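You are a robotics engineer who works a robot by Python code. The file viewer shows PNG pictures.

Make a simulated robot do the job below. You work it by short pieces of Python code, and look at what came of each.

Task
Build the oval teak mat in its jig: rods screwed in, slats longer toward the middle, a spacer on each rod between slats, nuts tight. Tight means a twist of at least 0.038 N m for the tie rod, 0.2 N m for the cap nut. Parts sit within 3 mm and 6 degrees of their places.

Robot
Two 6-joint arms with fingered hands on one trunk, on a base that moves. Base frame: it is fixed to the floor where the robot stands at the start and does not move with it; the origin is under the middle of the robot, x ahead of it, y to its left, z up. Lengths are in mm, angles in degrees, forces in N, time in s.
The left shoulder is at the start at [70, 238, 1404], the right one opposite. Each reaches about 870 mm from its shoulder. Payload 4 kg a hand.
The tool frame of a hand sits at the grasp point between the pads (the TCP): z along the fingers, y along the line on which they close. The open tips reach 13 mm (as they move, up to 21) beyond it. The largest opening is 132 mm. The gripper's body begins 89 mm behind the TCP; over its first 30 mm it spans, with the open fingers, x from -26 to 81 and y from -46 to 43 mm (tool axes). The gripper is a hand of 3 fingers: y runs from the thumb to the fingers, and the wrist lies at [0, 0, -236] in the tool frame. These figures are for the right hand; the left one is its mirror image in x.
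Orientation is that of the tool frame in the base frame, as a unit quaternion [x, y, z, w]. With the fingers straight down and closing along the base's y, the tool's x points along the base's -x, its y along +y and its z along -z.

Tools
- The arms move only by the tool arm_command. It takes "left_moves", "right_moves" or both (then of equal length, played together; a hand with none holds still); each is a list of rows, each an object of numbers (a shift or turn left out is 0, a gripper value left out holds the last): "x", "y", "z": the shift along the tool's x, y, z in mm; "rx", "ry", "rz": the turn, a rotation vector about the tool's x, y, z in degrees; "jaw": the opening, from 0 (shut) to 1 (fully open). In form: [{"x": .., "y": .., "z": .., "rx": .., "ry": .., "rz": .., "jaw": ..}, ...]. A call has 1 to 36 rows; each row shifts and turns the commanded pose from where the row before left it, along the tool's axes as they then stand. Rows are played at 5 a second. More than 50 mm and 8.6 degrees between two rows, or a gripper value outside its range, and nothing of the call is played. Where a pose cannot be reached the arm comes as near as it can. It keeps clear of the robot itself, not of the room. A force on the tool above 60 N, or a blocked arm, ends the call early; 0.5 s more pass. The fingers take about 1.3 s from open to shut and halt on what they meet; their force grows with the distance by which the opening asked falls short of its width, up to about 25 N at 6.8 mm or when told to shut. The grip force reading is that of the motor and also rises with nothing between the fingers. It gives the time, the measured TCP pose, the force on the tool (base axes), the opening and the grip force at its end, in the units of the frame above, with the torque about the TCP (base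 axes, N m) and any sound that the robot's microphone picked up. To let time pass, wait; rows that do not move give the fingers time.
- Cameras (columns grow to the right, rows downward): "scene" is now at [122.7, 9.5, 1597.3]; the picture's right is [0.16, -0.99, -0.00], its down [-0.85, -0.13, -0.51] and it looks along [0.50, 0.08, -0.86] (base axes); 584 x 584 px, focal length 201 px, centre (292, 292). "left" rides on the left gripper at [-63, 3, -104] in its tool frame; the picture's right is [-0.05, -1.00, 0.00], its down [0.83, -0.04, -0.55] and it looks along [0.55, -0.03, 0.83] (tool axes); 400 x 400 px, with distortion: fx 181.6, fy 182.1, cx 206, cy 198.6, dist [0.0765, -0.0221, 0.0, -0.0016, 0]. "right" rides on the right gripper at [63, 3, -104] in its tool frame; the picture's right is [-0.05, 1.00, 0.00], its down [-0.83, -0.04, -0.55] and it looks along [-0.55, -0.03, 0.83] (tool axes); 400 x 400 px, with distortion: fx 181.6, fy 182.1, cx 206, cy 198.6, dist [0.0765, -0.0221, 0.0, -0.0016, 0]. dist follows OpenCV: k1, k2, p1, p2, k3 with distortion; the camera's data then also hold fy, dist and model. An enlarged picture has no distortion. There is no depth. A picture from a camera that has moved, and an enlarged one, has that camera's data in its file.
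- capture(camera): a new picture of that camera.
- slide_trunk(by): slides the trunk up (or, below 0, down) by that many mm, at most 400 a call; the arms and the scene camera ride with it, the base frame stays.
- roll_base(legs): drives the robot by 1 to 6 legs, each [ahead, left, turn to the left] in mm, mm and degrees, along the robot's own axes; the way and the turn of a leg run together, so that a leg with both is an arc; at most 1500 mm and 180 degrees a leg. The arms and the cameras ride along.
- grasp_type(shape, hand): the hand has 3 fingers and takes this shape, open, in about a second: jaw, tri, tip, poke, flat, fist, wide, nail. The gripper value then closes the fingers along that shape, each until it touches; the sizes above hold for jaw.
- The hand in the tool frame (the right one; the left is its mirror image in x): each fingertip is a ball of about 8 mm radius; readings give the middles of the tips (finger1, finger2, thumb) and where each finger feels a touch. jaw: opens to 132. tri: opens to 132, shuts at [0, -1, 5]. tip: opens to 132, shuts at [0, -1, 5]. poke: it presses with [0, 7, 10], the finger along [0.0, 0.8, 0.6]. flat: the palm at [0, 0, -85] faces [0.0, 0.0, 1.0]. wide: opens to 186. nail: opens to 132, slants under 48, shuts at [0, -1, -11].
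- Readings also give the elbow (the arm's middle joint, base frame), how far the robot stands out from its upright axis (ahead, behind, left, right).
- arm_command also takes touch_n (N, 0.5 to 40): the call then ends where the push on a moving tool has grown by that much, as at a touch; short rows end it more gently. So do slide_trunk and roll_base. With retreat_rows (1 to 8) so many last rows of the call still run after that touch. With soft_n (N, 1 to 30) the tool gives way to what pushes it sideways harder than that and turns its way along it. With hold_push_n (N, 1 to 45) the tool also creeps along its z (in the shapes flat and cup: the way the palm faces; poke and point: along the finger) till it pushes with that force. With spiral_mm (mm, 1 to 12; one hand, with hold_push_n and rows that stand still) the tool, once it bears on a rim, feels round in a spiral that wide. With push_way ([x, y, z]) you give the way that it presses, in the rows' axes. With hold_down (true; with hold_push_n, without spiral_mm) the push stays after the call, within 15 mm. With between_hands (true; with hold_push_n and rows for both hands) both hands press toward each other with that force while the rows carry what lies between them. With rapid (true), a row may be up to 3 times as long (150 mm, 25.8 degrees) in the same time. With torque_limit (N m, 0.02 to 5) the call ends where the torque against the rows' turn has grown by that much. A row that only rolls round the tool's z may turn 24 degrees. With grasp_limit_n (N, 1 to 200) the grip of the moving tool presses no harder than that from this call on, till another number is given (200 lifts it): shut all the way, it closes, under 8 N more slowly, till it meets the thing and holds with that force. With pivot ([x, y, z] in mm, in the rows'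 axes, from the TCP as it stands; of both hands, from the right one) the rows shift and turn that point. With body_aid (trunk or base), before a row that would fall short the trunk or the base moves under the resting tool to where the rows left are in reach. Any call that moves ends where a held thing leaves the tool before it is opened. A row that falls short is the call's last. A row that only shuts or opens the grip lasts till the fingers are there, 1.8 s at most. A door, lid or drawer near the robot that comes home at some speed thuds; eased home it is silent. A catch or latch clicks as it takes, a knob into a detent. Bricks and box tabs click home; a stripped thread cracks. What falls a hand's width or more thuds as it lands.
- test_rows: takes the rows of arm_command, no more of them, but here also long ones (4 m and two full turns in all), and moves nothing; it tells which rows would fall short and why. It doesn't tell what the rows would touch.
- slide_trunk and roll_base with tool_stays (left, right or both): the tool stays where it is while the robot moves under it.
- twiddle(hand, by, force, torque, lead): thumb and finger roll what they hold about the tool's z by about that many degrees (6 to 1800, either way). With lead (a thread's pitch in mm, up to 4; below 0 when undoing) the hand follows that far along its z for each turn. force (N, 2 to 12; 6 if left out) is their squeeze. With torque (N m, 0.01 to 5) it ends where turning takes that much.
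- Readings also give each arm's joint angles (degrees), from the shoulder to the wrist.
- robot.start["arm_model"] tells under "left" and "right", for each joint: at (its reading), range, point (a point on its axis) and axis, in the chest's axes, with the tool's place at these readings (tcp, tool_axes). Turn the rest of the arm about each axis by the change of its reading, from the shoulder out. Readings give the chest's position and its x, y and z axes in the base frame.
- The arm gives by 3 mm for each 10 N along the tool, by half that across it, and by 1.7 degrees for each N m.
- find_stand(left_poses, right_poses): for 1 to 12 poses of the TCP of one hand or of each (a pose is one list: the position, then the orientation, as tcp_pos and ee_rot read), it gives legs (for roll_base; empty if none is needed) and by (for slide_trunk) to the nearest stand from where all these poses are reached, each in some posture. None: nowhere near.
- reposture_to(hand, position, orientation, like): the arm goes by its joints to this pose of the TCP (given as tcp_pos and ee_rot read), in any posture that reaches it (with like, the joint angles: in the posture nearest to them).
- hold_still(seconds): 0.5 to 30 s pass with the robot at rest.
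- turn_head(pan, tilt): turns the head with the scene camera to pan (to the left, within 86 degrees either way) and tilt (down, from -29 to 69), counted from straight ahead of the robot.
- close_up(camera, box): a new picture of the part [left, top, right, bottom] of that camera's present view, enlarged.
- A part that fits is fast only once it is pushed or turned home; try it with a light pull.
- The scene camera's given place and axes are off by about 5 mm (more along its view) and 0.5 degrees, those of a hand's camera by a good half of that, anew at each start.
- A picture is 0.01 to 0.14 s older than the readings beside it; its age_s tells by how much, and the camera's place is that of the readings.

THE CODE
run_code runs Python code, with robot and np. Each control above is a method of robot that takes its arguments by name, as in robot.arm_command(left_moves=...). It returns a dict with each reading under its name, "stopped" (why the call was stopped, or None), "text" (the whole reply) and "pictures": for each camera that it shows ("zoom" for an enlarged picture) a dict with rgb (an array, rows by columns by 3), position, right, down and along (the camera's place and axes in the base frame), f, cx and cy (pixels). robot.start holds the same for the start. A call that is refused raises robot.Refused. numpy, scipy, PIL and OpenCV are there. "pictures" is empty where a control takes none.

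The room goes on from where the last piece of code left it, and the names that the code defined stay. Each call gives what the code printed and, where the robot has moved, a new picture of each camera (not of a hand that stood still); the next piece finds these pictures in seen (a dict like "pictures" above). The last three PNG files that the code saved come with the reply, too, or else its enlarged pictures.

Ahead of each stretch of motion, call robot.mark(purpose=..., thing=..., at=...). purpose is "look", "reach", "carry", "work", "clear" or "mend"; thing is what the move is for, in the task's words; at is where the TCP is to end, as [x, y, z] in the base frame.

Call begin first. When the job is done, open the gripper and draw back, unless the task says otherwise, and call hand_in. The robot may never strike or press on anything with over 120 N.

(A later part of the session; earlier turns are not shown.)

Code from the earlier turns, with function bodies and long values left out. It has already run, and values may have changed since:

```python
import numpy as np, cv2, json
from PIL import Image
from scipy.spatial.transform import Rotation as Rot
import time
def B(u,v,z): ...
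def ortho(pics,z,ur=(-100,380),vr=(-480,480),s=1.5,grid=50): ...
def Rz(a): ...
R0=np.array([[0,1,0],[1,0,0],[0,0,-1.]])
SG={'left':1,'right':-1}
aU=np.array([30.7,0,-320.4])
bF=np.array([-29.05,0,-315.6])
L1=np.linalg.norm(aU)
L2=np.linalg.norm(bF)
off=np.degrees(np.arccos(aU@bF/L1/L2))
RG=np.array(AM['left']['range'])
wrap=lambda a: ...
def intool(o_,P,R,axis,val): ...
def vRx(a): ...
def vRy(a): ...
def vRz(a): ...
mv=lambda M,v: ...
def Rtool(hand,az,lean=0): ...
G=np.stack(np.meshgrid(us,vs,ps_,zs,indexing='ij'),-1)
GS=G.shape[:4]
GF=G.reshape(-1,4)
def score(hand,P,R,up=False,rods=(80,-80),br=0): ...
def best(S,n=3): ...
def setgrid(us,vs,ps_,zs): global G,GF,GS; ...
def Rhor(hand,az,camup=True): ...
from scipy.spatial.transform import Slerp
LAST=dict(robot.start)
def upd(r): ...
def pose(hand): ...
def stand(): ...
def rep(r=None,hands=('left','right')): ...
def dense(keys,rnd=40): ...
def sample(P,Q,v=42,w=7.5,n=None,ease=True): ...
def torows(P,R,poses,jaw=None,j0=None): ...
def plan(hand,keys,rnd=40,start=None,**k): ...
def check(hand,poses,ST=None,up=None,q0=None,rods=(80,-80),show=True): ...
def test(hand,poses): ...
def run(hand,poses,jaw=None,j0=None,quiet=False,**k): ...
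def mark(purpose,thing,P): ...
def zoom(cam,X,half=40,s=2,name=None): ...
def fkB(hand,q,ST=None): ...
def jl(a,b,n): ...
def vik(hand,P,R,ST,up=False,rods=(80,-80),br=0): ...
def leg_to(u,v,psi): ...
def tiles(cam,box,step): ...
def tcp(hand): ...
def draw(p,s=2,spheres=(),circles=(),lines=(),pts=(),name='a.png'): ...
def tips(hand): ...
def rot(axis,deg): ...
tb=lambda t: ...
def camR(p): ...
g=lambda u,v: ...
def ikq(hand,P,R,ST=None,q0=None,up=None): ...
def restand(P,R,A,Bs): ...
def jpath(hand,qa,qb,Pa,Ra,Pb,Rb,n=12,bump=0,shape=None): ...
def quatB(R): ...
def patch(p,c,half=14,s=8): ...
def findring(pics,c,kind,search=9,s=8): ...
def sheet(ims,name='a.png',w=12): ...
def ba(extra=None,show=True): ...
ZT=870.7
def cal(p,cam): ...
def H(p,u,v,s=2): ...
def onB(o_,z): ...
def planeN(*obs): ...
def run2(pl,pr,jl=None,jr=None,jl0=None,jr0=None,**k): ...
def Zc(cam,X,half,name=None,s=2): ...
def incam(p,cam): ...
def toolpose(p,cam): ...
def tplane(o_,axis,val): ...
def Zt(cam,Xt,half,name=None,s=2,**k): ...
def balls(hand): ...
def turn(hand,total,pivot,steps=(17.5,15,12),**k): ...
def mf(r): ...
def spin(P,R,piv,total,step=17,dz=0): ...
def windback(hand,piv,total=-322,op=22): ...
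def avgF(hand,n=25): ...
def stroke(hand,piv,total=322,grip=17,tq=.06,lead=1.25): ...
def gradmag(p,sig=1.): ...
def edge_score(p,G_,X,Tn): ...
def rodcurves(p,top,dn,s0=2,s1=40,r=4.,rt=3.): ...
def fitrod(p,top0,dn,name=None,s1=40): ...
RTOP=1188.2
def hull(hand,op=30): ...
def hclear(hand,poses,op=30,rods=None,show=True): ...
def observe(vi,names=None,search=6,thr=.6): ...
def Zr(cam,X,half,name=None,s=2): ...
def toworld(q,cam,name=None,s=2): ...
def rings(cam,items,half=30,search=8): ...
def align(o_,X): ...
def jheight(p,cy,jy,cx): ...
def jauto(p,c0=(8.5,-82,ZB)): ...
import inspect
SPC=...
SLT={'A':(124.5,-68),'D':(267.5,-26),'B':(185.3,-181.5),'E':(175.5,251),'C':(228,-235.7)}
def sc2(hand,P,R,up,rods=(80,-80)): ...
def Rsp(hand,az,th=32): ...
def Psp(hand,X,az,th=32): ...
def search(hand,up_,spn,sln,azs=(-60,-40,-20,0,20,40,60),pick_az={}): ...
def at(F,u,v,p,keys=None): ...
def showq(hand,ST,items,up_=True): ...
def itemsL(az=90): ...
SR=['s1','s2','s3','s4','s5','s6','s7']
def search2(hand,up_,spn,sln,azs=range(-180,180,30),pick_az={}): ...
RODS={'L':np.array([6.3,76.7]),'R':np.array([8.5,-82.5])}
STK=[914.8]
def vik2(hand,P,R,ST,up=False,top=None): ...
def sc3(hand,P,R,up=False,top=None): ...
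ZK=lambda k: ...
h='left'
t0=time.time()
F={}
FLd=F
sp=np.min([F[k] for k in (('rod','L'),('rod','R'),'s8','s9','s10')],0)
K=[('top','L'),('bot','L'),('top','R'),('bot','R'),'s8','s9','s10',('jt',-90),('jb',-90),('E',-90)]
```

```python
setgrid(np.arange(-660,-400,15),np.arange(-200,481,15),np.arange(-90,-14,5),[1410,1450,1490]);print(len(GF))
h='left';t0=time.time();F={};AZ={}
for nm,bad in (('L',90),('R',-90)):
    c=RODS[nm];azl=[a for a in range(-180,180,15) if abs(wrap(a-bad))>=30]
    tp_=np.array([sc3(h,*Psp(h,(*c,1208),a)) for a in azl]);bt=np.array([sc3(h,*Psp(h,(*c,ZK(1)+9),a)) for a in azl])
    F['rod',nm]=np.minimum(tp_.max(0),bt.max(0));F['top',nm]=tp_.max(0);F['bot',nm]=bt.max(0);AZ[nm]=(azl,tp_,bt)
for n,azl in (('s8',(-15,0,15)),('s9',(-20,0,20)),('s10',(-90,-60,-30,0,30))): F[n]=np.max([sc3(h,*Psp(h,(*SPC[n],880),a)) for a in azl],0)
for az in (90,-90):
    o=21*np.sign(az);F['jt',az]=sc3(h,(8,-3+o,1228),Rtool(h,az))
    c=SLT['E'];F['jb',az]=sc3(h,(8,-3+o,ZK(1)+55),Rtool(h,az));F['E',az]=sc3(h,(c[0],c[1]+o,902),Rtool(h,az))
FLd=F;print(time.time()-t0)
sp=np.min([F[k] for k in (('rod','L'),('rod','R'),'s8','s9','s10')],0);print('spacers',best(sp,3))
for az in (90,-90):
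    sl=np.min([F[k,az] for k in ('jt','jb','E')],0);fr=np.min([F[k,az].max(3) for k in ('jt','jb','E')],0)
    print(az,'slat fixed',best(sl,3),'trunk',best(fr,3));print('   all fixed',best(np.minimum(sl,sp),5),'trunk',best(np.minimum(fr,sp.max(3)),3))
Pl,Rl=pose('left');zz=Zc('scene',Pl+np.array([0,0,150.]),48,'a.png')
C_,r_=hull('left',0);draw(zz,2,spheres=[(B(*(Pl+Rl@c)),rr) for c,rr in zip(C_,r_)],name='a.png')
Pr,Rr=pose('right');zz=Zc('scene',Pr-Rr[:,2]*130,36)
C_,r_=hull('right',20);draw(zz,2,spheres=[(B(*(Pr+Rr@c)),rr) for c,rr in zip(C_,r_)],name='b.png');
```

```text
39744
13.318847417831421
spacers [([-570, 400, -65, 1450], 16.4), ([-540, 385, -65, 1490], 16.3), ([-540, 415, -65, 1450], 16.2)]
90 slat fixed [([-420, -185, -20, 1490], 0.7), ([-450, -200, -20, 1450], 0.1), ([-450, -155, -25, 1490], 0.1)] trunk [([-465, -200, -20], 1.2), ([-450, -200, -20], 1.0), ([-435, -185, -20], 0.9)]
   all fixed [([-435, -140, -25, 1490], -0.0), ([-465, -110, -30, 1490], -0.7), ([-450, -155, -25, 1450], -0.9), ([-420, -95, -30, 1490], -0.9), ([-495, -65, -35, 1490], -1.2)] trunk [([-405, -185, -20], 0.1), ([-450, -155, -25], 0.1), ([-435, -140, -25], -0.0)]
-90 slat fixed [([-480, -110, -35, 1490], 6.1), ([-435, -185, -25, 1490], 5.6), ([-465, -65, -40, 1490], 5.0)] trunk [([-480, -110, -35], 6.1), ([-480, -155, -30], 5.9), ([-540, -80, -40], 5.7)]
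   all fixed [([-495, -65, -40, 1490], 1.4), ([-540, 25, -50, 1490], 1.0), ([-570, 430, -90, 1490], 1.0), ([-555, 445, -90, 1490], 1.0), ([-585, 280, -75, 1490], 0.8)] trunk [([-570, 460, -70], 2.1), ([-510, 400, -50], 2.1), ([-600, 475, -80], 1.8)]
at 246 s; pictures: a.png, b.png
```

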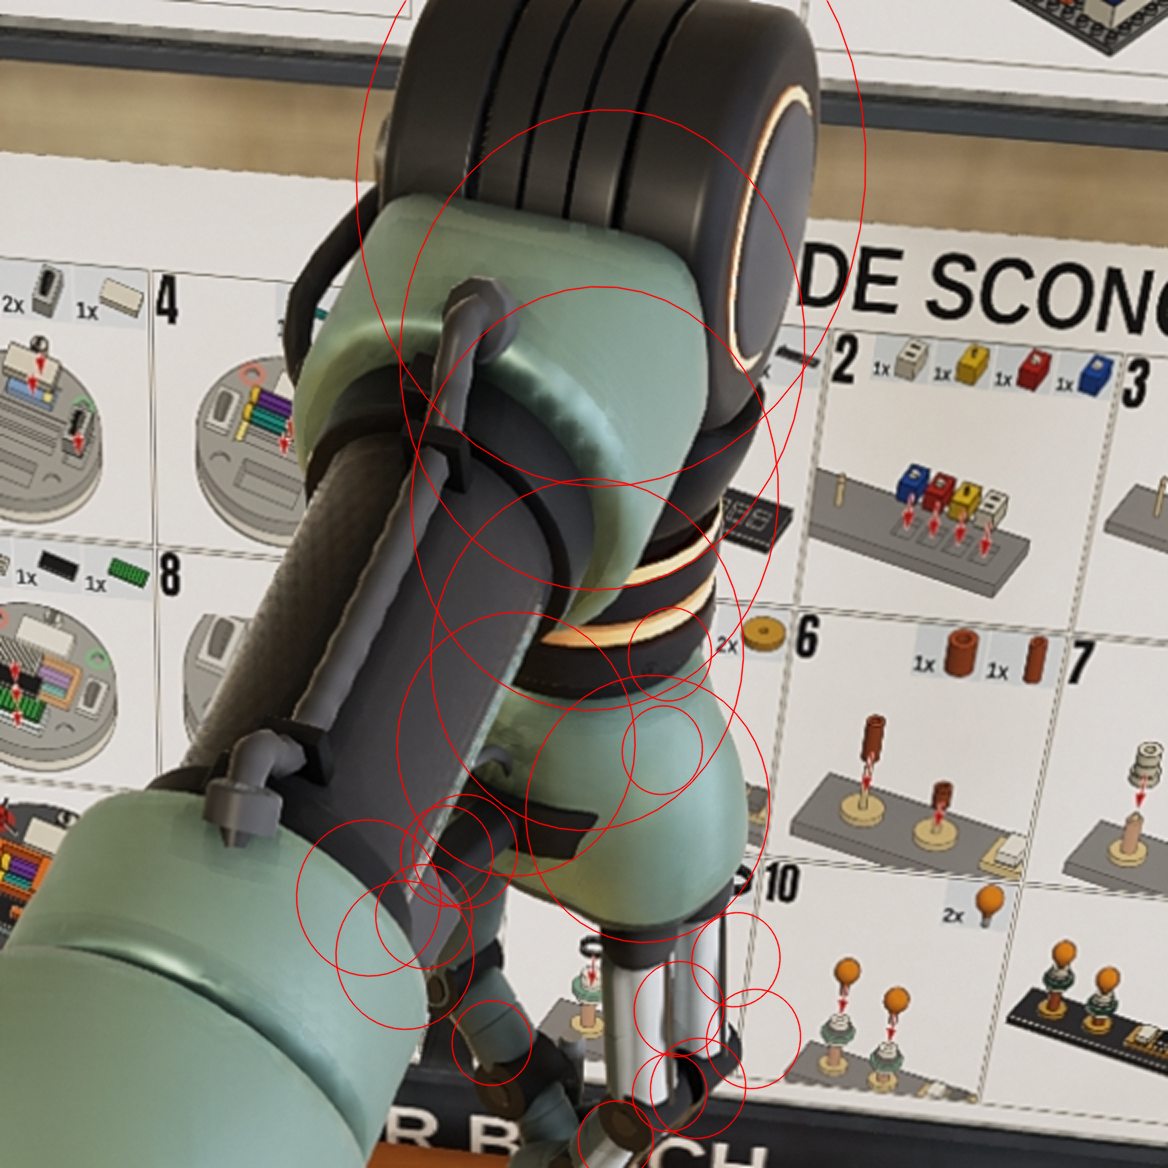

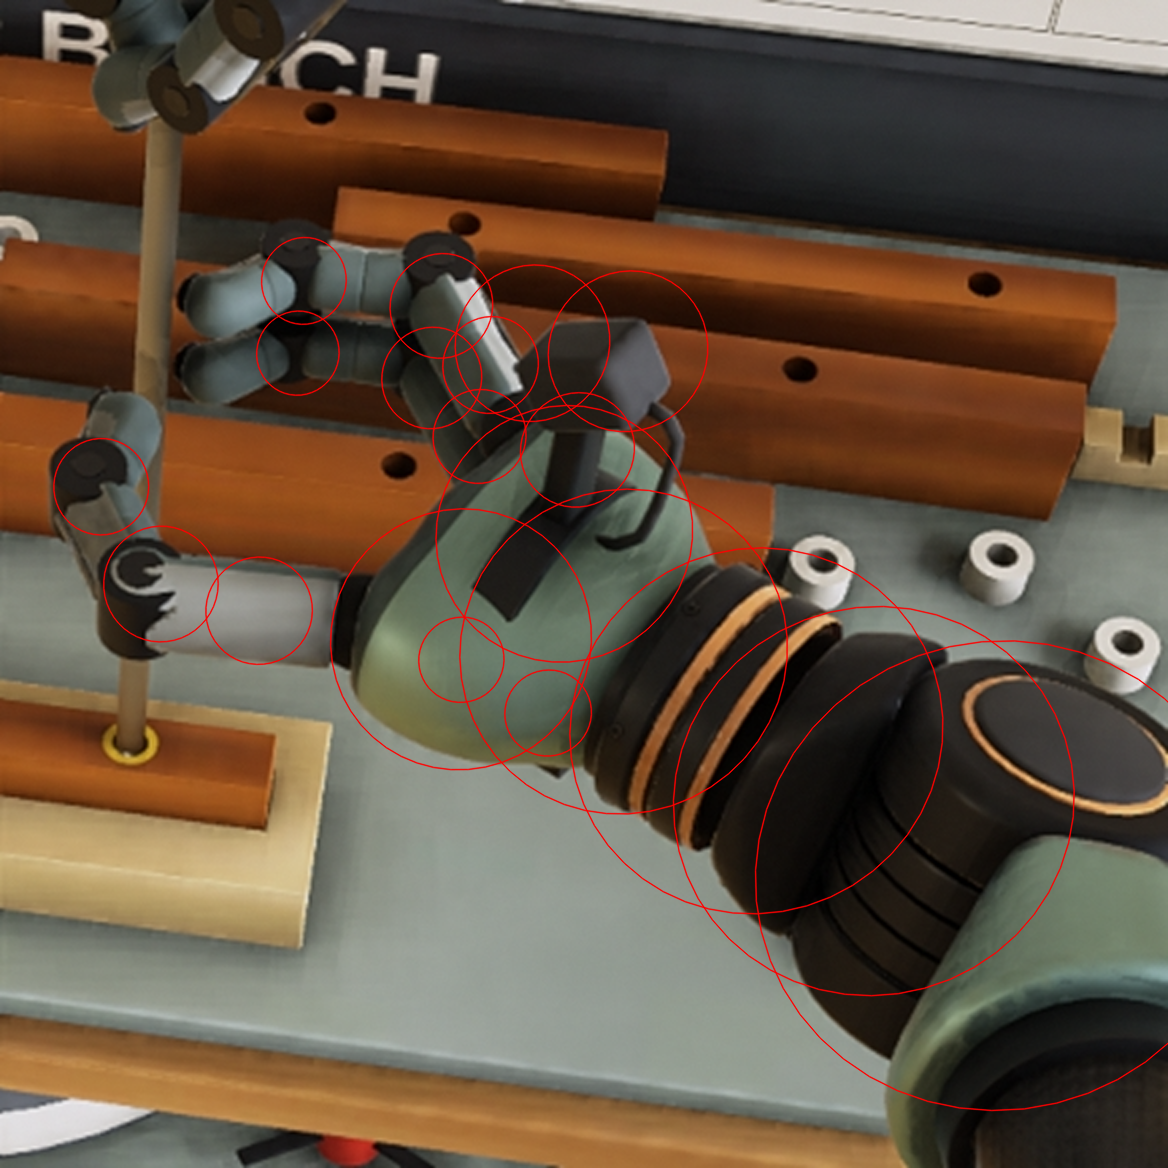

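```python
K=[('top','L'),('bot','L'),('top','R'),('bot','R'),'s8','s9','s10',('jt',-90),('jb',-90),('E',-90)]
def gi(u,v,p): return np.abs(G[:,0,0,0,0]-u).argmin(),np.abs(G[0,:,0,0,1]-v).argmin(),np.abs(G[0,0,:,0,2]-p).argmin()
for s_ in [(-495,-65,-40),(-540,25,-50),(-585,280,-75),(-570,430,-90)]:
    at(FLd,*s_,keys=K);i,j,k=gi(*s_)
    for nm in 'LR':
        azl,tp_,bt=AZ[nm];print(nm,[(a,round(x),round(y)) for a,x,y in zip(azl,tp_[:,i,j,k,2],bt[:,i,j,k,2]) if x>-5])
def showq(hand,ST,items,up_=False,top=None):
    ST=np.array(ST,float)[None]
    for n,(P,R) in items.items():
        q,m,cl=vik2(hand,P,R,ST,up_,top);b=m[:,0].argmax();print('%-10s'%n,q[b,0][[0,1,3,4,5,6]].round().astype(int),'m%.0f (other %.0f) c%.0f'%(m[b,0],m[1-b,0],cl[0]))
```

```text
stand [-495.  -65.  -40.] z [1410. 1450. 1490.]
  ('top', 'L') [-22 -18   1]
  ('bot', 'L') [18 22 24]
  ('top', 'R') [7 8 9]
  ('bot', 'R') [20 24 24]
  s8           [ 9 13 17]
  s9           [10 14  3]
  s10          [ 7 11 15]
  ('jt', -90)  [-11  -3   3]
  ('jb', -90)  [2 4 6]
  ('E', -90)   [ 8 12 15]
L [(165, 1, -6)]
R [(-150, 0, -3), (-135, 9, -7), (-15, -5, 17), (0, -2, 9)]
stand [-540.   25.  -50.] z [1410. 1450. 1490.]
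  ('top', 'L') [-7 -4  1]
  ('bot', 'L') [20 21 23]
  ('top', 'R') [7 7 9]
  ('bot', 'R') [26 25 23]
  s8           [ 8 12 16]
  s9           [ 9 13  1]
  s10          [ 5 11 14]
  ('jt', -90)  [-13  -5   1]
  ('jb', -90)  [0 2 4]
  ('E', -90)   [ 7 11 13]
L [(165, 1, -3)]
R [(-150, 4, -6), (-135, 9, -10), (-30, 3, 23), (-15, -1, 23)]
stand [-585.  280.  -75.] z [1410. 1450. 1490.]
  ('top', 'L') [-2 -1  2]
  ('bot', 'L') [18 21 22]
  ('top', 'R') [ 7  9 14]
  ('bot', 'R') [24 24 24]
  s8           [ 6 11 15]
  s9           [ 6 11  5]
  s10          [ 7  9 13]
  ('jt', -90)  [-12  -5   1]
  ('jb', -90)  [-2 -1  1]
  ('E', -90)   [4 9 8]
L [(165, 2, -2)]
R [(-165, -1, -99), (-150, 11, -99), (-135, 8, -11), (-120, 2, -8), (-45, 8, 13), (-30, 14, 20), (-15, 3, 24), (0, -4, 22)]
stand [-570.  430.  -90.] z [1410. 1450. 1490.]
  ('top', 'L') [-3 -2  1]
  ('bot', 'L') [17 19 20]
  ('top', 'R') [ 8 12 13]
  ('bot', 'R') [22 23 21]
  s8           [ 5 10 14]
  s9           [ 5 10  8]
  s10          [-1 10 13]
  ('jt', -90)  [-8 -1  4]
  ('jb', -90)  [-2 -1  1]
  ('E', -90)   [2 8 4]
L [(165, 1, -99)]
R [(-165, 5, -99), (-150, 11, -99), (-135, 7, -99), (-120, 2, -8), (-45, 7, 12), (-30, 13, 19), (-15, 8, 21), (0, 2, 14), (15, -2, 2), (30, -5, -99), (60, -5, -99)]
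at 246 s; pictures: none, as the robot has not moved
```

```python
src=inspect.getsource(vik2).replace("((.15,58),(.3,52),(.45,48),(.6,42),(.75,45),(.88,48))","((.15,55),(.3,50),(.45,42),(.6,38),(.75,42),(.88,44))")
exec(src);VIK2SRC=src
def hull(hand,op=30):
    y=op/2+9
    S=[((68,3,-104),15),((76,3,-122),13),((48,3,-118),10),((0,20,-110),28),((0,-20,-110),28),((0,0,-138),33),((0,0,-170),33),((0,0,-203),38),((0,0,-236),44),((-30,0,-100),9),((-30,0,-125),9),
       ((12,50,-52),12),((-12,50,-52),12),((0,-50,-48),13),((12,42,-72),11),((-12,42,-72),11),((0,-42,-70),12)]
    yd=min(62,y+17);S+=[((12,yd,-22),10),((-12,yd,-22),10),((0,-yd,-19),11)]
    C=np.array([s[0] for s in S],float);C[:,0]*=(1 if hand=='right' else -1);return C,np.array([s[1] for s in S],float)
setgrid(np.arange(-680,-470,10),np.arange(250,521,10),np.arange(-85,-34,5),[1250,1290,1330,1370,1410,1450,1490]);print(len(GF))
h='left';t0=time.time();F={};AZ={}
for nm,azl in (('L',(-75,-50,-25,0,25)),('R',(-55,-35,-15,5))):
    c=RODS[nm]
    tp_=np.array([sc3(h,*Psp(h,(*c,1208),a)) for a in azl]);bt=np.array([sc3(h,*Psp(h,(*c,ZK(1)+9),a)) for a in azl])
    F['rod',nm]=np.minimum(tp_,bt).max(0);F['top',nm]=tp_.max(0);F['bot',nm]=bt.max(0);AZ[nm]=(azl,tp_,bt)
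for n,azl in (('s8',(-15,0,15)),('s9',(-20,0,20)),('s10',(-60,-30,0,30))): F[n]=np.max([sc3(h,*Psp(h,(*SPC[n],880),a)) for a in azl],0)
az=-90;o=-23;F['jt',az]=sc3(h,(8,-3+o,1228),Rtool(h,az))
c=SLT['E'];F['jb',az]=sc3(h,(8,-3+o,ZK(1)+47),Rtool(h,az));F['E',az]=sc3(h,(c[0],c[1]+o,902),Rtool(h,az))
FLd=F
sp=np.min([F[k] for k in (('rod','L'),('rod','R'),'s8','s9','s10')],0);fr=np.min([F[k,az].max(3) for k in ('jt','jb','E')],0)
bb=best(np.minimum(fr,sp.max(3)-4),8);print(bb)
at(F,*bb[0][0],keys=K)
I={'jt':((8,-26,1228),Rtool(h,-90))};showq(h,(*bb[0][0],1490),I)
I={'jb':((8,-26,962),Rtool(h,-90)),'E':((175.5,228,902),Rtool(h,-90))};showq(h,(*bb[0][0],1330),I)
```

```text
45276
[([-650, 390, -65], 5.2), ([-650, 360, -60], 5.1), ([-640, 370, -60], 5.1), ([-650, 400, -65], 4.9), ([-640, 400, -65], 4.8), ([-650, 410, -70], 4.8), ([-640, 380, -60], 4.8), ([-630, 380, -60], 4.7)]
stand [-650.  390.  -65.] z [1250. 1290. 1330. 1370. 1410. 1450. 1490.]
  ('top', 'L') [-1  7 11 11 14 14 15]
  ('bot', 'L') [20 25 26 27 27 27 27]
  ('top', 'R') [ 6  8 11 15 19 23 28]
  ('bot', 'R') [ 25  22  20  20  15   9 -99]
  s8           [ 14  16  16  16   8 -99 -99]
  s9           [ 12  14  13   7 -99 -99 -99]
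  s10          [ 8 11 13 16 14 13 -2]
  ('jt', -90)  [-99  -3  -3  -3  -1   2   6]
  ('jb', -90)  [  5   5   5  -2 -99 -99 -99]
  ('E', -90)   [  8   3 -99 -99 -99 -99 -99]
jt         [  65   19   43    8 -109 -129] m6 (other -8) c214
jb         [  60   18   32    9  -94 -130] m6 (other -7) c21
E          [  58   44   11   22  -78 -159] m-99 (other -99) c156
at 246 s; pictures: none, as the robot has not moved
```

```python
p=cal(robot.capture(camera='scene')['pictures']['scene'],'scene')
for n,(x,y) in dict(trolley1=(112,283),trolley2=(68,326),wallc=(150,266),benchL=(228,333),benchR=(342,349),ac=(530,368),ac2=(520,338),post=(425,290),stand=(548,400)).items(): print(n,onB(H(p,x,y,1),0).round())
o_=ortho([p],0,ur=(-1300,900),vr=(-1700,1700),s=.33,grid=200);Image.fromarray(o_).save('a.png')
print([k for k in ('TS','TS2','TS3','VIEWS') if k in globals()], robot.start['pictures'].keys())
p0_=robot.start['pictures']['scene'];o_=ortho([p0_],0,ur=(-1500,700),vr=(-1700,1700),s=.33,grid=200);Image.fromarray(o_).save('b.png')
import glob;print(sorted(glob.glob('*.png'))[:60])
```

```text
trolley1 [ 237. 1766.    0.]
trolley2 [-230. 1865.   -0.]
wallc [ 492. 1510.    0.]
benchL [-59. 486.   0.]
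benchR [ -34. -473.    0.]
ac [   62. -1923.     0.]
ac2 [  309. -1944.     0.]
post [  667. -1236.     0.]
stand [ -155. -1957.     0.]
['TS', 'TS2', 'TS3', 'VIEWS'] dict_keys(['scene', 'right', 'left'])
['a.png', 'b.png', 'b0.png', 'b1.png', 'c.png']
at 246 s; pictures: a.png, b.png
```

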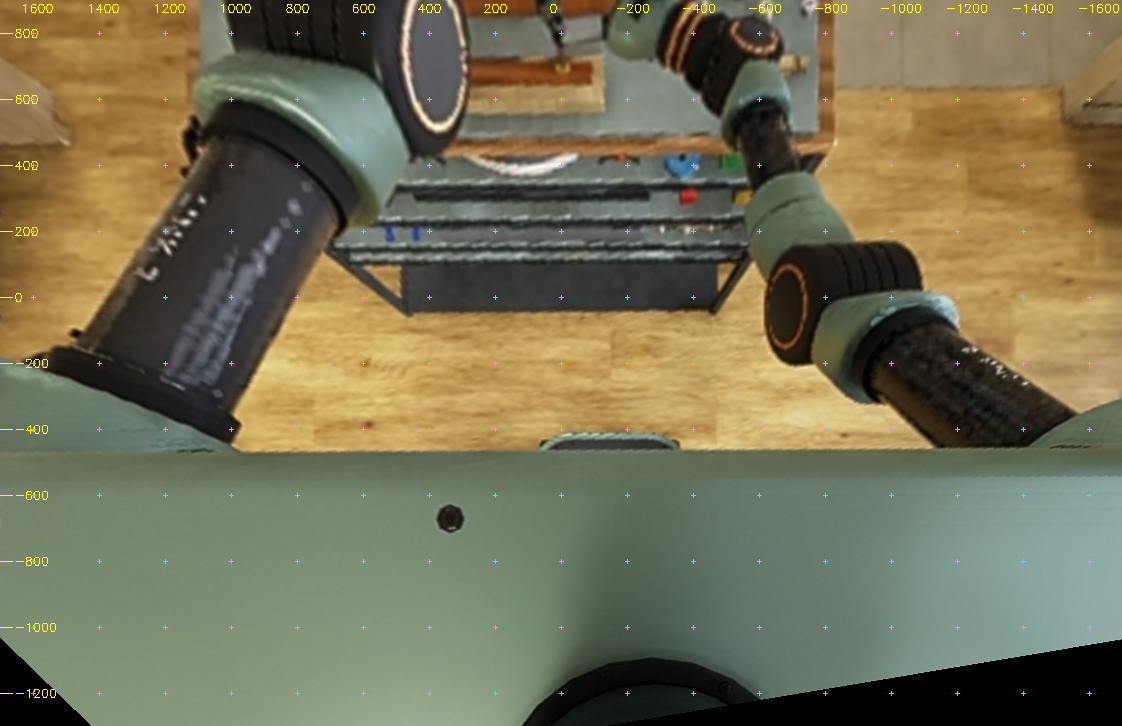

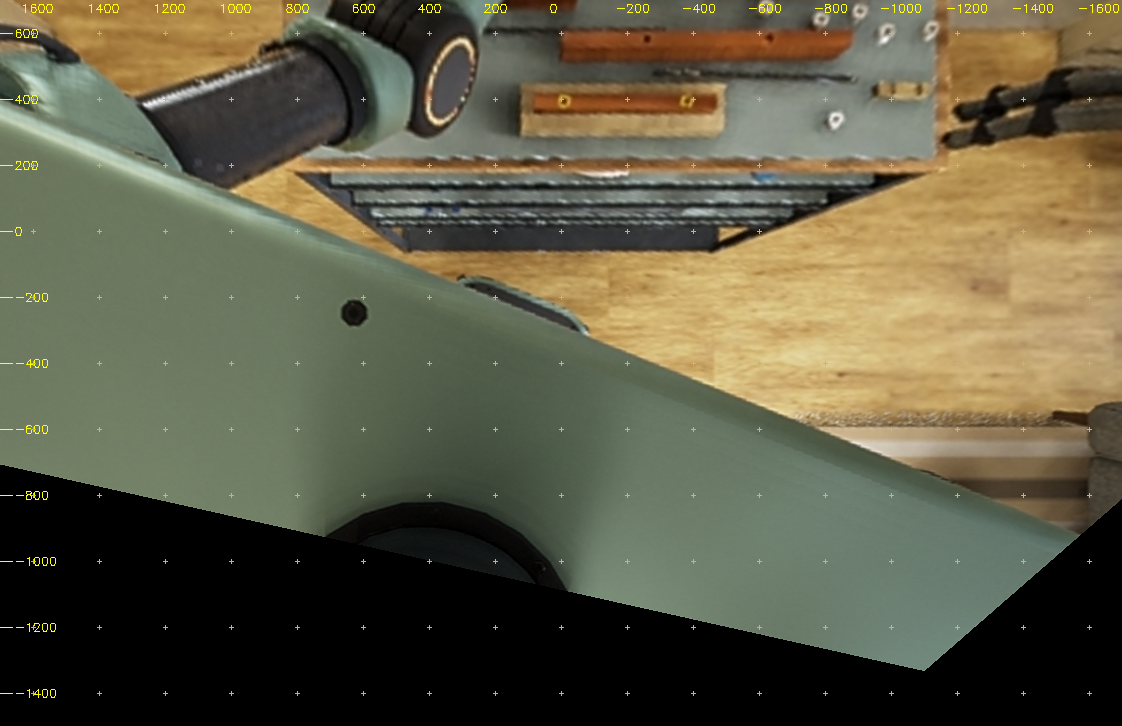

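```python
def ik2(hand,P,R,ST=None,q0=None,top=None):
    ST=stand() if ST is None else np.array(ST,float);q0=np.array(LAST[hand+'_joint angles'] if q0 is None else q0)
    q,m,cl=vik2(hand,P,R,ST[None],False,top);b=np.abs(q[:,0]-q0).sum(1).argmin();return q[b,0],m[b,0],cl[0]
def check(hand,poses,ST=None,q0=None,show=True,top=None):
    q=np.array(LAST[hand+'_joint angles'] if q0 is None else q0);out=[]
    for p,r_ in poses:
        q2_,m,cl=ik2(hand,p,r_,ST,q,top);out.append(np.r_[p,q2_[[0,1,3,4,5,6]],m,cl,np.abs(q2_-q).max()]);q=q2_
    out=np.array(out)
    if show: print(hand,len(poses),'rows; min margin %.1f (row %d) arm clearance %.0f, max jump %.0f; end q'%(out[:,9].min(),out[:,9].argmin(),out[:,10].min(),out[:,11].max()),q.round())
    return out
SL=np.array([-615,385,-62,1380.])
h='left';I={}
for a in (-20,0,20): I['s8 %d'%a]=Psp(h,(*SPC['s8'],880),a)
for a in (-20,0,20): I['s9 %d'%a]=Psp(h,(*SPC['s9'],880),a)
for a in (-60,-30,0): I['s10 %d'%a]=Psp(h,(*SPC['s10'],880),a)
for nm in 'LR':
    for a in (-50,-25,0,20):
        I['top%s %d'%(nm,a)]=Psp(h,(*RODS[nm],1208),a);I['bot%s %d'%(nm,a)]=Psp(h,(*RODS[nm],924),a)
showq(h,SL,I)
showq(h,(*SL[:3],1490),{'jt':((8,-26,1228),Rtool(h,-90))});showq(h,(*SL[:3],1300),{'jb':((8,-26,962),Rtool(h,-90)),'E':((175.5,228,902),Rtool(h,-90))})
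```

```text
s8 -20     [ 10  47  58  33 -49 -46] m17 (other 17) c143
s8 0       [ 16  42  57  16 -58 -22] m19 (other 0) c142
s8 20      [ 27  36  47   3 -65  -5] m15 (other -13) c136
s9 -20     [ 10  52  49  46 -43 -58] m14 (other 14) c146
s9 0       [ 15  47  49  26 -51 -29] m16 (other 10) c144
s9 20      [ 26  42  40  10 -59 -10] m11 (other -6) c144
s10 -60    [  -8   61   54   96  -41 -119] m10 (other 10) c150
s10 -30    [-16  62  70  57 -35 -51] m9 (other 9) c150
s10 0      [ -7  54  73  29 -54 -11] m13 (other 3) c146
topL -50   [  33   39  113   36 -110  -48] m5 (other 5) c198
botL -50   [  6  27  96  19 -70 -56] m27 (other 3) c112
topL -25   [  37   24  111    6 -122  -40] m-7 (other -10) c183
botL -25   [ 10  17  94  -3 -78 -33] m32 (other -13) c107
topL 0     [  42   12  104  -21 -126  -31] m-11 (other -11) c173
botL 0     [ 17   9  86 -19 -87 -12] m28 (other 3) c97
topL 20    [  47    8   94  -33 -128  -19] m-13 (other -13) c166
botL 20    [ 24   6  76 -26 -94   5] m21 (other -3) c87
topR -50   [  53   10   81    3 -103  -64] m12 (other -13) c147
botR -50   [ 33   8  62   2 -63 -62] m24 (other -14) c53
topR -25   [  56    3   76  -17 -104  -44] m11 (other 1) c169
botR -25   [ 38   2  55 -18 -67 -32] m20 (other 2) c98
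topR 0     [  63   -2   61  -30 -106  -21] m9 (other 9) c187
botR 0     [ 51  -1  32 -31 -70  -1] m6 (other -7) c96
topR 20    [  73   -3   40  -34 -107    1] m8 (other -7) c205
botR 20    [ 63  -3  11 -35 -73  23] m-99 (other -99) c85
jt         [  61   13   52    7 -113 -127] m2 (other -9) c197
jb         [  56   12   47    7 -104 -127] m11 (other -9) c15
E          [  39   44   47   33  -94 -147] m15 (other 15) c167
at 246 s; pictures: none, as the robot has not moved
```

```python
# boxes: name -> (centre u,v, angle of the long axis from v (deg), half length, half width, z0, z1)
BOX={'A':(124.5,-68,1.1,192,10,ZT,910.8),'D':(267.5,-26,.5,192,10,ZT,910.8),'B':(185.3,-181.5,-.9,166.5,10,ZT,910.8),'E':(175.5,251,-1.1,166.5,10,ZT,910.8),'C':(228,-235.7,.6,120,10,ZT,910.8),
     'jig':(6,0,0,138,30,ZT,899),'base':(7.4,-3,.8,120,10,ZT,914.8),'rest1':(40,-392,0,40,14,ZT,892),'rest2':(190,-392,0,40,14,ZT,892),'strip':(305,0,0,480,14.5,ZT,935)}
CYL={n:(*c,10,882.8) for n,c in SPC.items()};CYL.update(n1=(255,385,14,892),n2=(8,242,14,892))
def sdf(X,skip=()):
    X=np.atleast_2d(X);D={}
    for n,(cu,cv,a,hl,hw,z0,z1) in BOX.items():
        if n in skip: continue
        q_=(X-np.array([cu,cv,(z0+z1)/2]))@Rz(a);d=np.abs(q_)-np.array([hw,hl,(z1-z0)/2]);D[n]=np.linalg.norm(np.maximum(d,0),axis=1)+np.minimum(d.max(1),0)
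    for n,(cu,cv,r_,z1) in list(CYL.items())+[('rod'+k,(*c,4,RTOP)) for k,c in RODS.items()]:
        if n in skip: continue
        d=np.c_[np.hypot(X[:,0]-cu,X[:,1]-cv)-r_,X[:,2]-z1];D[n]=np.linalg.norm(np.maximum(d,0),axis=1)+np.minimum(d.max(1),0)
    D['wall']=np.where(X[:,2]<935,999,(290+(X[:,2]-935)*.36-X[:,0])*.94)
    return D
def handsph(hand,op):
    C,r_=hull(hand,op);C=list(C[:11]);r_=list(r_[:11])
    for x,sg,rb in ((12,1,8),(-12,1,8),(0,-1,9.4)):
        pts=FING(op,sg>0)
        for (a,ra),(b,rb_) in zip(pts[:-1],pts[1:]):
            for t in (0,.33,.67): C.append(np.r_[x,np.array(a)*(1-t)+np.array(b)*t]);r_.append(ra*(1-t)+rb_*t)
    return np.array(C),np.array(r_)
def FING(op,finger):
    y=op/2+8.5
    return [((y,5),8),((y+17,-17),10),((max(50,y+22),-50),11),((36,-85),11)] if finger else [((-y-1,4),9.4),((-y-19,-17),11),((-max(50,y+24),-48),12),((-34,-85),12)]
def envclear(hand,poses,op=30,skip=(),show=True,extra=None):
    C,r_=handsph(hand,op)
    if extra is not None: C=np.vstack([C,extra[0]]);r_=np.r_[r_,extra[1]]
    res={}
    for k,(p,R_) in enumerate(poses):
        for t in ((.33,.67,1) if k else (1,)):
            X=p+C@R_.T
            if t<1: p0,r0=poses[k-1];X=X*t+(p0+C@r0.T)*(1-t)
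            for n,d in sdf(X,skip).items():
                d=d-r_;i=d.argmin()
                if n not in res or d[i]<res[n][0]: res[n]=(round(float(d[i]),1),int(i),k)
    o=sorted(res.items(),key=lambda x:x[1][0])[:4]
    if show: print('  clear',o)
    return o
for n,azl in (('s8',range(-60,41,10)),('s9',range(-60,61,10))):
    print(n)
    for a in azl: print(a,envclear('left',[Psp('left',(*SPC[n],880),a)],28,skip=(n,) if n=='s8' else (n,'s8'),show=False)[:3])
```

```text
s8
-60 [('E', (-6.5, 24, 0)), ('s9', (9.6, 32, 0)), ('strip', (21.6, 32, 0))]
-50 [('E', (-3.7, 24, 0)), ('s9', (8.9, 32, 0)), ('strip', (28.2, 32, 0))]
-40 [('E', (0.4, 24, 0)), ('s9', (11.1, 32, 0)), ('s10', (32.0, 34, 0))]
-30 [('E', (4.2, 25, 0)), ('s9', (15.8, 32, 0)), ('s10', (26.7, 34, 0))]
-20 [('E', (8.8, 25, 0)), ('s9', (22.1, 32, 0)), ('s10', (23.1, 33, 0))]
-10 [('E', (6.7, 35, 0)), ('s10', (21.8, 33, 0)), ('s9', (27.9, 31, 0))]
0 [('E', (-0.7, 35, 0)), ('s10', (23.1, 32, 0)), ('strip', (30.6, 11, 0))]
10 [('E', (-5.3, 34, 0)), ('s10', (25.7, 32, 0)), ('strip', (28.3, 11, 0))]
20 [('E', (-11.6, 34, 0)), ('strip', (25.8, 14, 0)), ('s10', (30.5, 32, 0))]
30 [('E', (-11.6, 34, 0)), ('strip', (21.9, 14, 0)), ('wall', (28.7, 17, 0))]
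40 [('E', (-13.2, 33, 0)), ('strip', (18.8, 14, 0)), ('wall', (23.1, 17, 0))]
s9
-60 [('strip', (-13.3, 32, 0)), ('wall', (3.0, 37, 0)), ('E', (16.0, 0, 0))]
-50 [('strip', (-6.7, 32, 0)), ('n1', (9.7, 33, 0)), ('wall', (13.0, 37, 0))]
-40 [('strip', (0.6, 32, 0)), ('n1', (2.9, 33, 0)), ('E', (15.7, 0, 0))]
-30 [('n1', (-2.2, 32, 0)), ('strip', (4.6, 29, 0)), ('E', (16.1, 0, 0))]
-20 [('n1', (-6.8, 32, 0)), ('strip', (2.2, 11, 0)), ('E', (17.0, 0, 0))]
-10 [('n1', (-7.6, 32, 0)), ('strip', (-1.3, 11, 0)), ('E', (17.2, 0, 0))]
0 [('n1', (-4.4, 32, 0)), ('strip', (-4.3, 11, 0)), ('wall', (15.4, 17, 0))]
10 [('strip', (-6.6, 11, 0)), ('n1', (1.8, 32, 0)), ('wall', (8.6, 17, 0))]
20 [('strip', (-9.1, 14, 0)), ('wall', (2.1, 17, 0)), ('n1', (9.3, 32, 0))]
30 [('strip', (-13.0, 14, 0)), ('wall', (-4.1, 17, 0)), ('s10', (9.1, 32, 0))]
40 [('strip', (-16.1, 14, 0)), ('wall', (-9.7, 17, 0)), ('s10', (5.2, 32, 0))]
50 [('strip', (-18.3, 14, 0)), ('wall', (-14.6, 17, 0)), ('s10', (4.2, 32, 0))]
60 [('strip', (-20.2, 15, 0)), ('wall', (-18.6, 17, 0)), ('s10', (6.1, 32, 0))]
at 246 s; pictures: none, as the robot has not moved
```

```python
SL=np.array([-625,400,-66,1380.]);S0=stand();h='left'
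Ppre,Rpre=Psp(h,(*SPC['s8'],945),-15)
Pt_,Rt_=restand(Ppre,Rpre,SL,S0);print(Pt_)
P,R=pose(h);k1=P+np.array([-11,1,6]);k2=P+np.array([-16,1,48])
qa=ik2(h,k2+np.array([-15,25,12]),R)[0];qb=ik2(h,Pt_,Rt_,q0=[15,45,0,57,25,-50,-35])[0];print(qa,qb)
mid=jpath(h,qa,qb,k2+np.array([-15,25,12]),R,Pt_,Rt_,n=5,bump=25)
for m_ in mid: print(m_[0])
ps=[(k1,R)]+plan(h,[(k2,R),(k2+np.array([-15,25,12]),R)]+mid,start=(k1,R),rnd=40)
check(h,ps);envclear(h,ps[2:],25);test(h,ps)
# drive sweep
for t in np.linspace(0,1,6):
    St=S0+(SL-S0)*t;St[3]=S0[3];print(restand(Pt_,Rt_,S0,St)[0].round())
```

```text
[-192.09  583.01 1021.79]
[  60.95  -16.99    0.     58.75   -9.22 -120.49 -109.77] [  2.97  58.16   0.    68.29  38.85 -55.48 -31.13]
[ -13.87   68.17 1124.73]
[ -40.    208.15 1042.99]
[-92.8  350.69 995.46]
[-150.99  480.84  989.2 ]
[-192.09  583.01 1021.79]
left 22 rows; min margin -3.9 (row 3) arm clearance 115, max jump 9; end q [  3.  58.   0.  68.  39. -55. -31.]
  clear [('rodL', (0.7, 34, 3)), ('rodR', (29.3, 11, 1)), ('n2', (124.2, 11, 10)), ('base', (139.5, 20, 8))]
left hand would fall short: row 3 (row 3: joint 5 at its end (1 is at the shoulder); short by 22.0 mm and 0.0 degrees; another posture of the arm reaches the last pose; with body_aid the robot looks for a place from which the rows are in reach)
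left fingertips at the last pose, as now bent (base frame): [[62.0, 446.0, 1017.0], [61.0, 467.0, 1029.0], [59.0, 456.0, 1024.0]]
[-192.  583. 1022.]
[ -29.  565. 1022.]
[ 100.  516. 1022.]
[ 190.  442. 1022.]
[ 235.  355. 1022.]
[ 234.  264. 1022.]
at 246 s; pictures: scene
```

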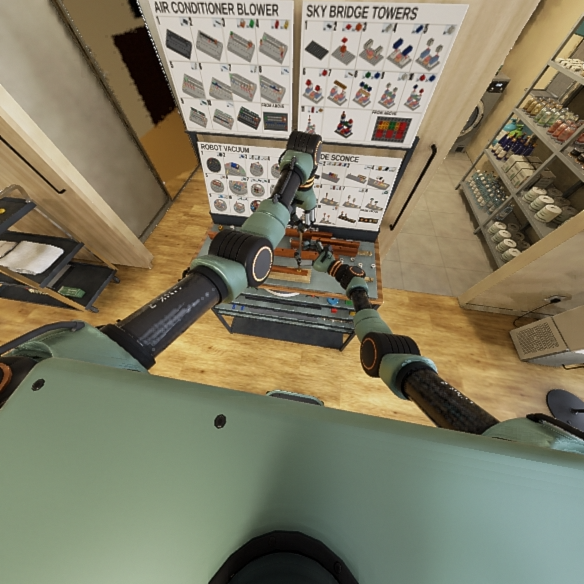

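```python
P,R=pose(h);sl=Slerp([0,1],Rot.from_matrix([R,Rt_]))
k1=P+np.array([-9,3,0]);k2=P+np.array([-45,15,-22]);k3=np.array([-110,120,1075.]);k4=np.array([-165,350,1030.])
ps=[(k1,R)]+plan(h,[(k2,rot((0,-1,0),9)@R),(k3,rot((0,-1,0),12)@sl(.4).as_matrix()),(k4,sl(.85).as_matrix()),(Pt_,Rt_)],start=(k1,R),rnd=[30,90,90])
o=check(h,ps);print(o.round());envclear(h,ps[1:],25);test(h,ps)
```

```text
left 21 rows; min margin -7.0 (row 2) arm clearance 43, max jump 19; end q [  3.  58.   0.  68.  39. -55. -31.]
[[  -7.  -80. 1167.   63.  -18.   44.   -8. -107. -107.    4.  166.    3.]
 [ -22.  -75. 1158.   54.  -19.   59.  -13. -110. -110.   -1.  146.   15.]
 [ -47.  -55. 1141.   41.  -21.   78.  -19. -109. -113.   -7.  103.   19.]
 [ -59.  -23. 1129.   34.  -18.   87.  -18. -109. -110.   -6.   82.    9.]
 [ -71.    9. 1116.   29.  -15.   94.  -16. -107. -105.   -3.   63.    7.]
 [ -82.   41. 1104.   24.  -11.  100.  -13. -105. -100.    0.   48.    6.]
 [ -93.   74. 1093.   20.   -6.  104.   -9. -102.  -93.    6.   43.    7.]
 [-104.  109. 1082.   16.   -0.  108.   -5. -100.  -85.   15.   56.    8.]
 [-115.  144. 1072.   12.    6.  109.   -0.  -97.  -76.   18.   82.    9.]
 [-125.  181. 1063.    9.   13.  110.    4.  -94.  -67.   21.  116.    9.]
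 [-134.  220. 1056.    7.   20.  110.    8.  -92.  -57.   23.  152.    9.]
 [-143.  258. 1048.    5.   26.  108.   11.  -89.  -48.   26.  185.    9.]
 [-152.  297. 1041.    3.   33.  106.   15.  -86.  -40.   24.  216.    9.]
 [-160.  337. 1035.    1.   39.  103.   19.  -82.  -33.   21.  244.    7.]
 [-167.  377. 1031.   -0.   45.  100.   23.  -78.  -27.   18.  268.    6.]
 [-173.  417. 1028.   -2.   50.   96.   27.  -73.  -24.   15.  287.    5.]
 [-177.  457. 1026.   -3.   54.   91.   31.  -68.  -23.   13.  301.    5.]
 [-182.  498. 1025.   -2.   57.   85.   34.  -63.  -24.   12.  310.    6.]
 [-187.  538. 1023.   -1.   58.   78.   37.  -59.  -26.   11.  315.    7.]
 [-190.  569. 1022.    1.   58.   71.   38.  -57.  -29.   11.  315.    6.]
 [-192.  583. 1022.    3.   58.   68.   39.  -55.  -31.   11.  315.    3.]]
  clear [('rodR', (19.0, 29, 0)), ('rodL', (62.0, 35, 3)), ('base', (175.2, 11, 7)), ('jig', (177.7, 20, 8))]
left hand would fall short: row 3 (row 3: the arm would meet the robot's body; short by 33.0 mm and 6.0 degrees; another posture of the arm reaches the last pose; with body_aid the robot looks for a place from which the rows are in reach)
left fingertips at the last pose, as now bent (base frame): [[61.0, 446.0, 1018.0], [61.0, 467.0, 1029.0], [58.0, 456.0, 1024.0]]
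at 246 s; pictures: scene
```

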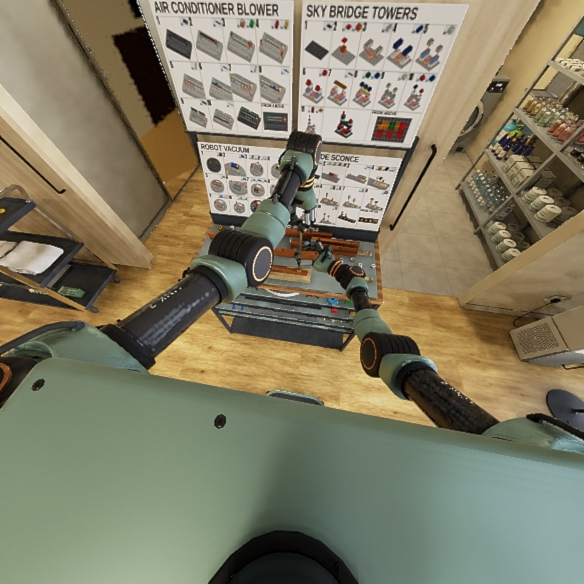

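```python
src=VIK2SRC.replace("wrB=P-236.3*R[:,2]","wrB=P-236.3*R[...,2]");exec(src);VIK2SRC=src
def evalpath(hand,Pp,Rp,ST,op,skip=(),extra=None,top=None):
    N=len(Pp);q,m,cl=vik2(hand,Pp,Rp,np.tile(ST,(N,1)),False,top);q=q[0];m=m[0]
    C,r_=handsph(hand,op)
    if extra is not None: C=np.vstack([C,extra[0]]);r_=np.r_[r_,extra[1]]
    X=(Pp[:,None]+np.einsum('nij,kj->nki',Rp,C));D=sdf(X.reshape(-1,3),skip)
    d=np.min([v for v in D.values()]+[X.reshape(-1,3)[:,2]-ZT+np.maximum(0,-75-X.reshape(-1,3)[:,0])],0).reshape(N,-1)-r_
    return q,m,cl,d.min(1)
def bez(K,t):
    n=len(K)-1;from math import comb
    return sum(comb(n,i)*((1-t)**(n-i)*t**i)[:,None]*K[i] for i in range(n+1))
def autopath(hand,A,Z,ST=None,op=30,skip=(),extra=None,init=None,want=25,mm=5,nv=3,top=None,iters=40,dirA=None,dirZ=None,seed=0,slope=.5):
    """smooth Bezier path from pose A to pose Z with margins; init: offsets of the inner control points"""
    ST=stand() if ST is None else np.array(ST,float);t=np.linspace(0,1,36);PA,RA_=A;PZ,RZ=Z;PA=np.array(PA,float);PZ=np.array(PZ,float)
    rv=(Rot.from_matrix(RZ)*Rot.from_matrix(RA_).inv()).as_rotvec();ts=np.arange(1,nv+1)/(nv+1);rng=np.random.default_rng(seed)
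    def make(x,t):
        x=x.reshape(nv,6);K=[PA]+[PA+(PZ-PA)*a+d[:3] for a,d in zip(ts,x)]+[PZ]
        if dirA is not None: K.insert(1,PA+np.array(dirA,float))
        if dirZ is not None: K.insert(-1,PZ+np.array(dirZ,float))
        E_=bez([np.zeros(3)]+[np.radians(d[3:]/5) for d in x]+[np.zeros(3)],t)
        return bez(K,t),(Rot.from_rotvec(E_)*Rot.from_rotvec(t[:,None]*rv)*Rot.from_matrix(RA_)).as_matrix()
    x=np.zeros(nv*6)
    if init is not None: x.reshape(nv,6)[:,:3]=init
    _,m0,c0,d0=evalpath(hand,*make(x,np.array([0,1.])),ST,op,skip,extra,top)
    def cost(x):
        Pp,Rp=make(x,t);q,m,cl,d=evalpath(hand,Pp,Rp,ST,op,skip,extra,top);dl=np.linalg.norm(np.diff(Pp,axis=0),axis=1);s=np.r_[0,np.cumsum(dl)];e=s[-1]-s
        da=np.degrees(Rot.from_matrix(Rp[1:]@Rp[:-1].transpose(0,2,1)).magnitude())*5.5
        need=lambda w,a,k:np.minimum(w,np.minimum(a[0]+s*k,a[1]+e*k))
        pen=np.maximum(0,need(mm,m0,.03)-np.maximum(m,-30))*8+np.maximum(0,need(want,c0,.3)-cl)*2+np.maximum(0,need(want,d0,slope)-d)*4
        return np.hypot(dl,da).sum()+pen.sum()*1.5+pen.max()*6+np.abs(np.diff(q,axis=0)).max(1).sum()*.7+(np.linalg.norm(np.diff(Pp,2,axis=0),axis=1)**2).sum()*.5
    sig=np.full(nv*6,45.);bx,bc=x.copy(),cost(x)
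    for it in range(iters):
        X=x+sig*rng.standard_normal((28,nv*6));c=np.array([cost(a) for a in X]);i=c.argsort()[:7];w=np.log(7.5)-np.log(np.arange(1,8));w/=w.sum()
        if c[i[0]]<bc: bx,bc=X[i[0]].copy(),c[i[0]]
        sig=np.sqrt(.7*sig**2+.3*(w@((X[i]-x)**2)))*.99;x=w@X[i]
    if cost(x)<bc: bx=x
    Pp,Rp=make(bx,np.linspace(0,1,200));return Pp,Rot.from_matrix(Rp)
def report(hand,ps,op=30,skip=(),ST=None,extra=None,top=None,full=False):
    ST=stand() if ST is None else np.array(ST,float);Pp=np.array([p for p,_ in ps]);Rp=np.array([r_ for _,r_ in ps]);q,m,cl,d=evalpath(hand,Pp,Rp,ST,op,skip,extra,top)
    if full: print(np.c_[Pp,q[:,[0,1,3,4,5,6]],m,cl,d].round().astype(int))
    print(len(ps),'rows; margin %.1f (row %d), arm %.0f, hand %.0f (row %d), jump %.0f'%(m.min(),m.argmin(),cl.min(),d.min(),d.argmin(),np.abs(np.diff(q,axis=0)).max() if len(ps)>1 else 0),'end q',q[-1].round())
t0=time.time();P,R=pose(h);k1=P+np.array([-10,4,0])
ps=[(k1,R)]+sample(*autopath(h,(k1,R),(Pt_,Rt_),op=10,init=[[-20,0,30],[-20,0,0],[0,0,0]],want=30));print(time.time()-t0)
report(h,ps,10,full=True);test(h,ps)
```

```text
13.789747953414917
[[  -8  -79 1167   62  -18   45   -8 -108 -107    4  166    5]
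 [ -15  -62 1158   56  -17   55   -9 -109 -107    4  156    7]
 [ -28  -28 1139   46  -14   70   -8 -110 -107    5  131   31]
 [ -40    7 1121   38  -10   81   -5 -108 -105    7  110   29]
 [ -53   42 1104   32   -5   89    0 -106 -101    9   96   41]
 [ -65   78 1087   26    1   95    6 -102  -96   13   94   50]
 [ -76  114 1071   20    8   98   13  -97  -90   18  107   62]
 [ -88  151 1057   15   15  101   19  -91  -84   24  133   86]
 [ -98  189 1043   11   22  101   24  -84  -78   29  165  115]
 [-108  227 1031    7   29  101   29  -77  -72   26  198  144]
 [-118  266 1021    3   35   99   32  -71  -66   23  226  156]
 [-127  305 1012    1   40   97   35  -67  -61   20  249  162]
 [-135  345 1007    0   44   94   36  -64  -56   18  266  173]
 [-142  386 1004    0   47   90   37  -62  -53   16  278  177]
 [-149  426 1004    1   49   85   37  -62  -49   15  286  183]
 [-156  467 1007    2   51   81   37  -62  -46   14  293  193]
 [-166  506 1010    3   54   77   38  -60  -41   13  301  207]
 [-178  542 1014    2   57   73   40  -56  -36   12  310  222]
 [-188  570 1018    2   58   70   40  -55  -33   11  314  234]
 [-192  583 1022    3   58   68   39  -55  -31   11  315  241]]
20 rows; margin 3.9 (row 1), arm 94, hand 5 (row 0), jump 15 end q [  3.  58.   0.  68.  39. -55. -31.]
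every row is in reach
left fingertips at the last pose, as now bent (base frame): [[61.0, 446.0, 1017.0], [61.0, 467.0, 1029.0], [58.0, 456.0, 1024.0]]
at 246 s; pictures: scene
```

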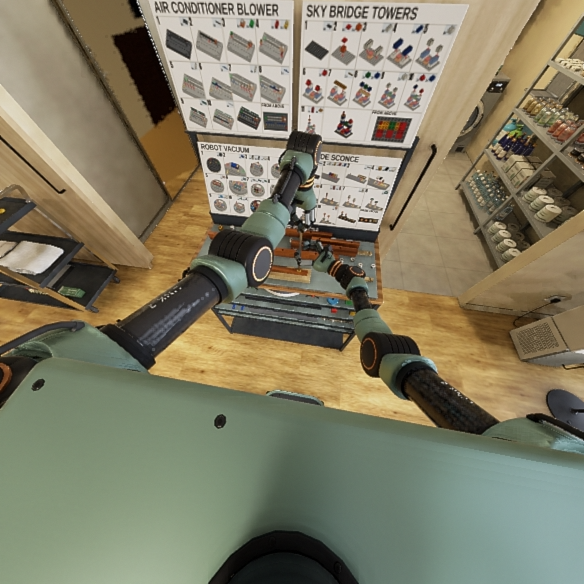

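```python
def play(hand,poses,jaws=None,quiet=False,**k):
    """jaws: {row: opening in mm}"""
    rows=torows(*pose(hand),poses)
    for i,o in (jaws or {}).items(): rows[i]['jaw']=float(o/132)
    for i in range(0,len(rows),36):
        r=robot.arm_command(**{hand+'_moves':rows[i:i+36]},**k);upd(r)
        if r['stopped']: break
    if not quiet: rep(r,(hand,))
    return r
P,R=pose(h);ps2=[(P+np.array([-4,1.5,0]),R)]+ps
mark('clear','tie rod',Pt_)
r=play(h,ps2,{6:28});print(LAST['left_fingertips'])
q2=Zt('right',np.array([0,0,-10.]),90,'a.png',spheres=balls('right'))
ql=Zt('left',np.array([0,0,-20.]),100,'b.png',spheres=list(zip(*handsph('left',28)))[11:])
```

```text
stopped: None | t 250.7
left joints allow a turn about the tool's z of: [140.0, -200.0]
left P [-190.36  587.22 1024.9 ] z [ 0.34  0.41 -0.85] x [0.26 0.82 0.51] F [0.82 0.97 0.3 ] M [0.02 0.01 0.02] open 28.7 grip 0.1 q [2.4, 59.4, 0.0, 68.6, 39.9, -55.1, -31.2]
stand [-661.86 -148.83    0.31 1450.5 ]
[[-12.1, 21.5, 4.5], [12.2, 21.9, 4.5], [0.0, -23.1, 4.0]]
at 251 s; pictures: scene, left, a.png, b.png
```

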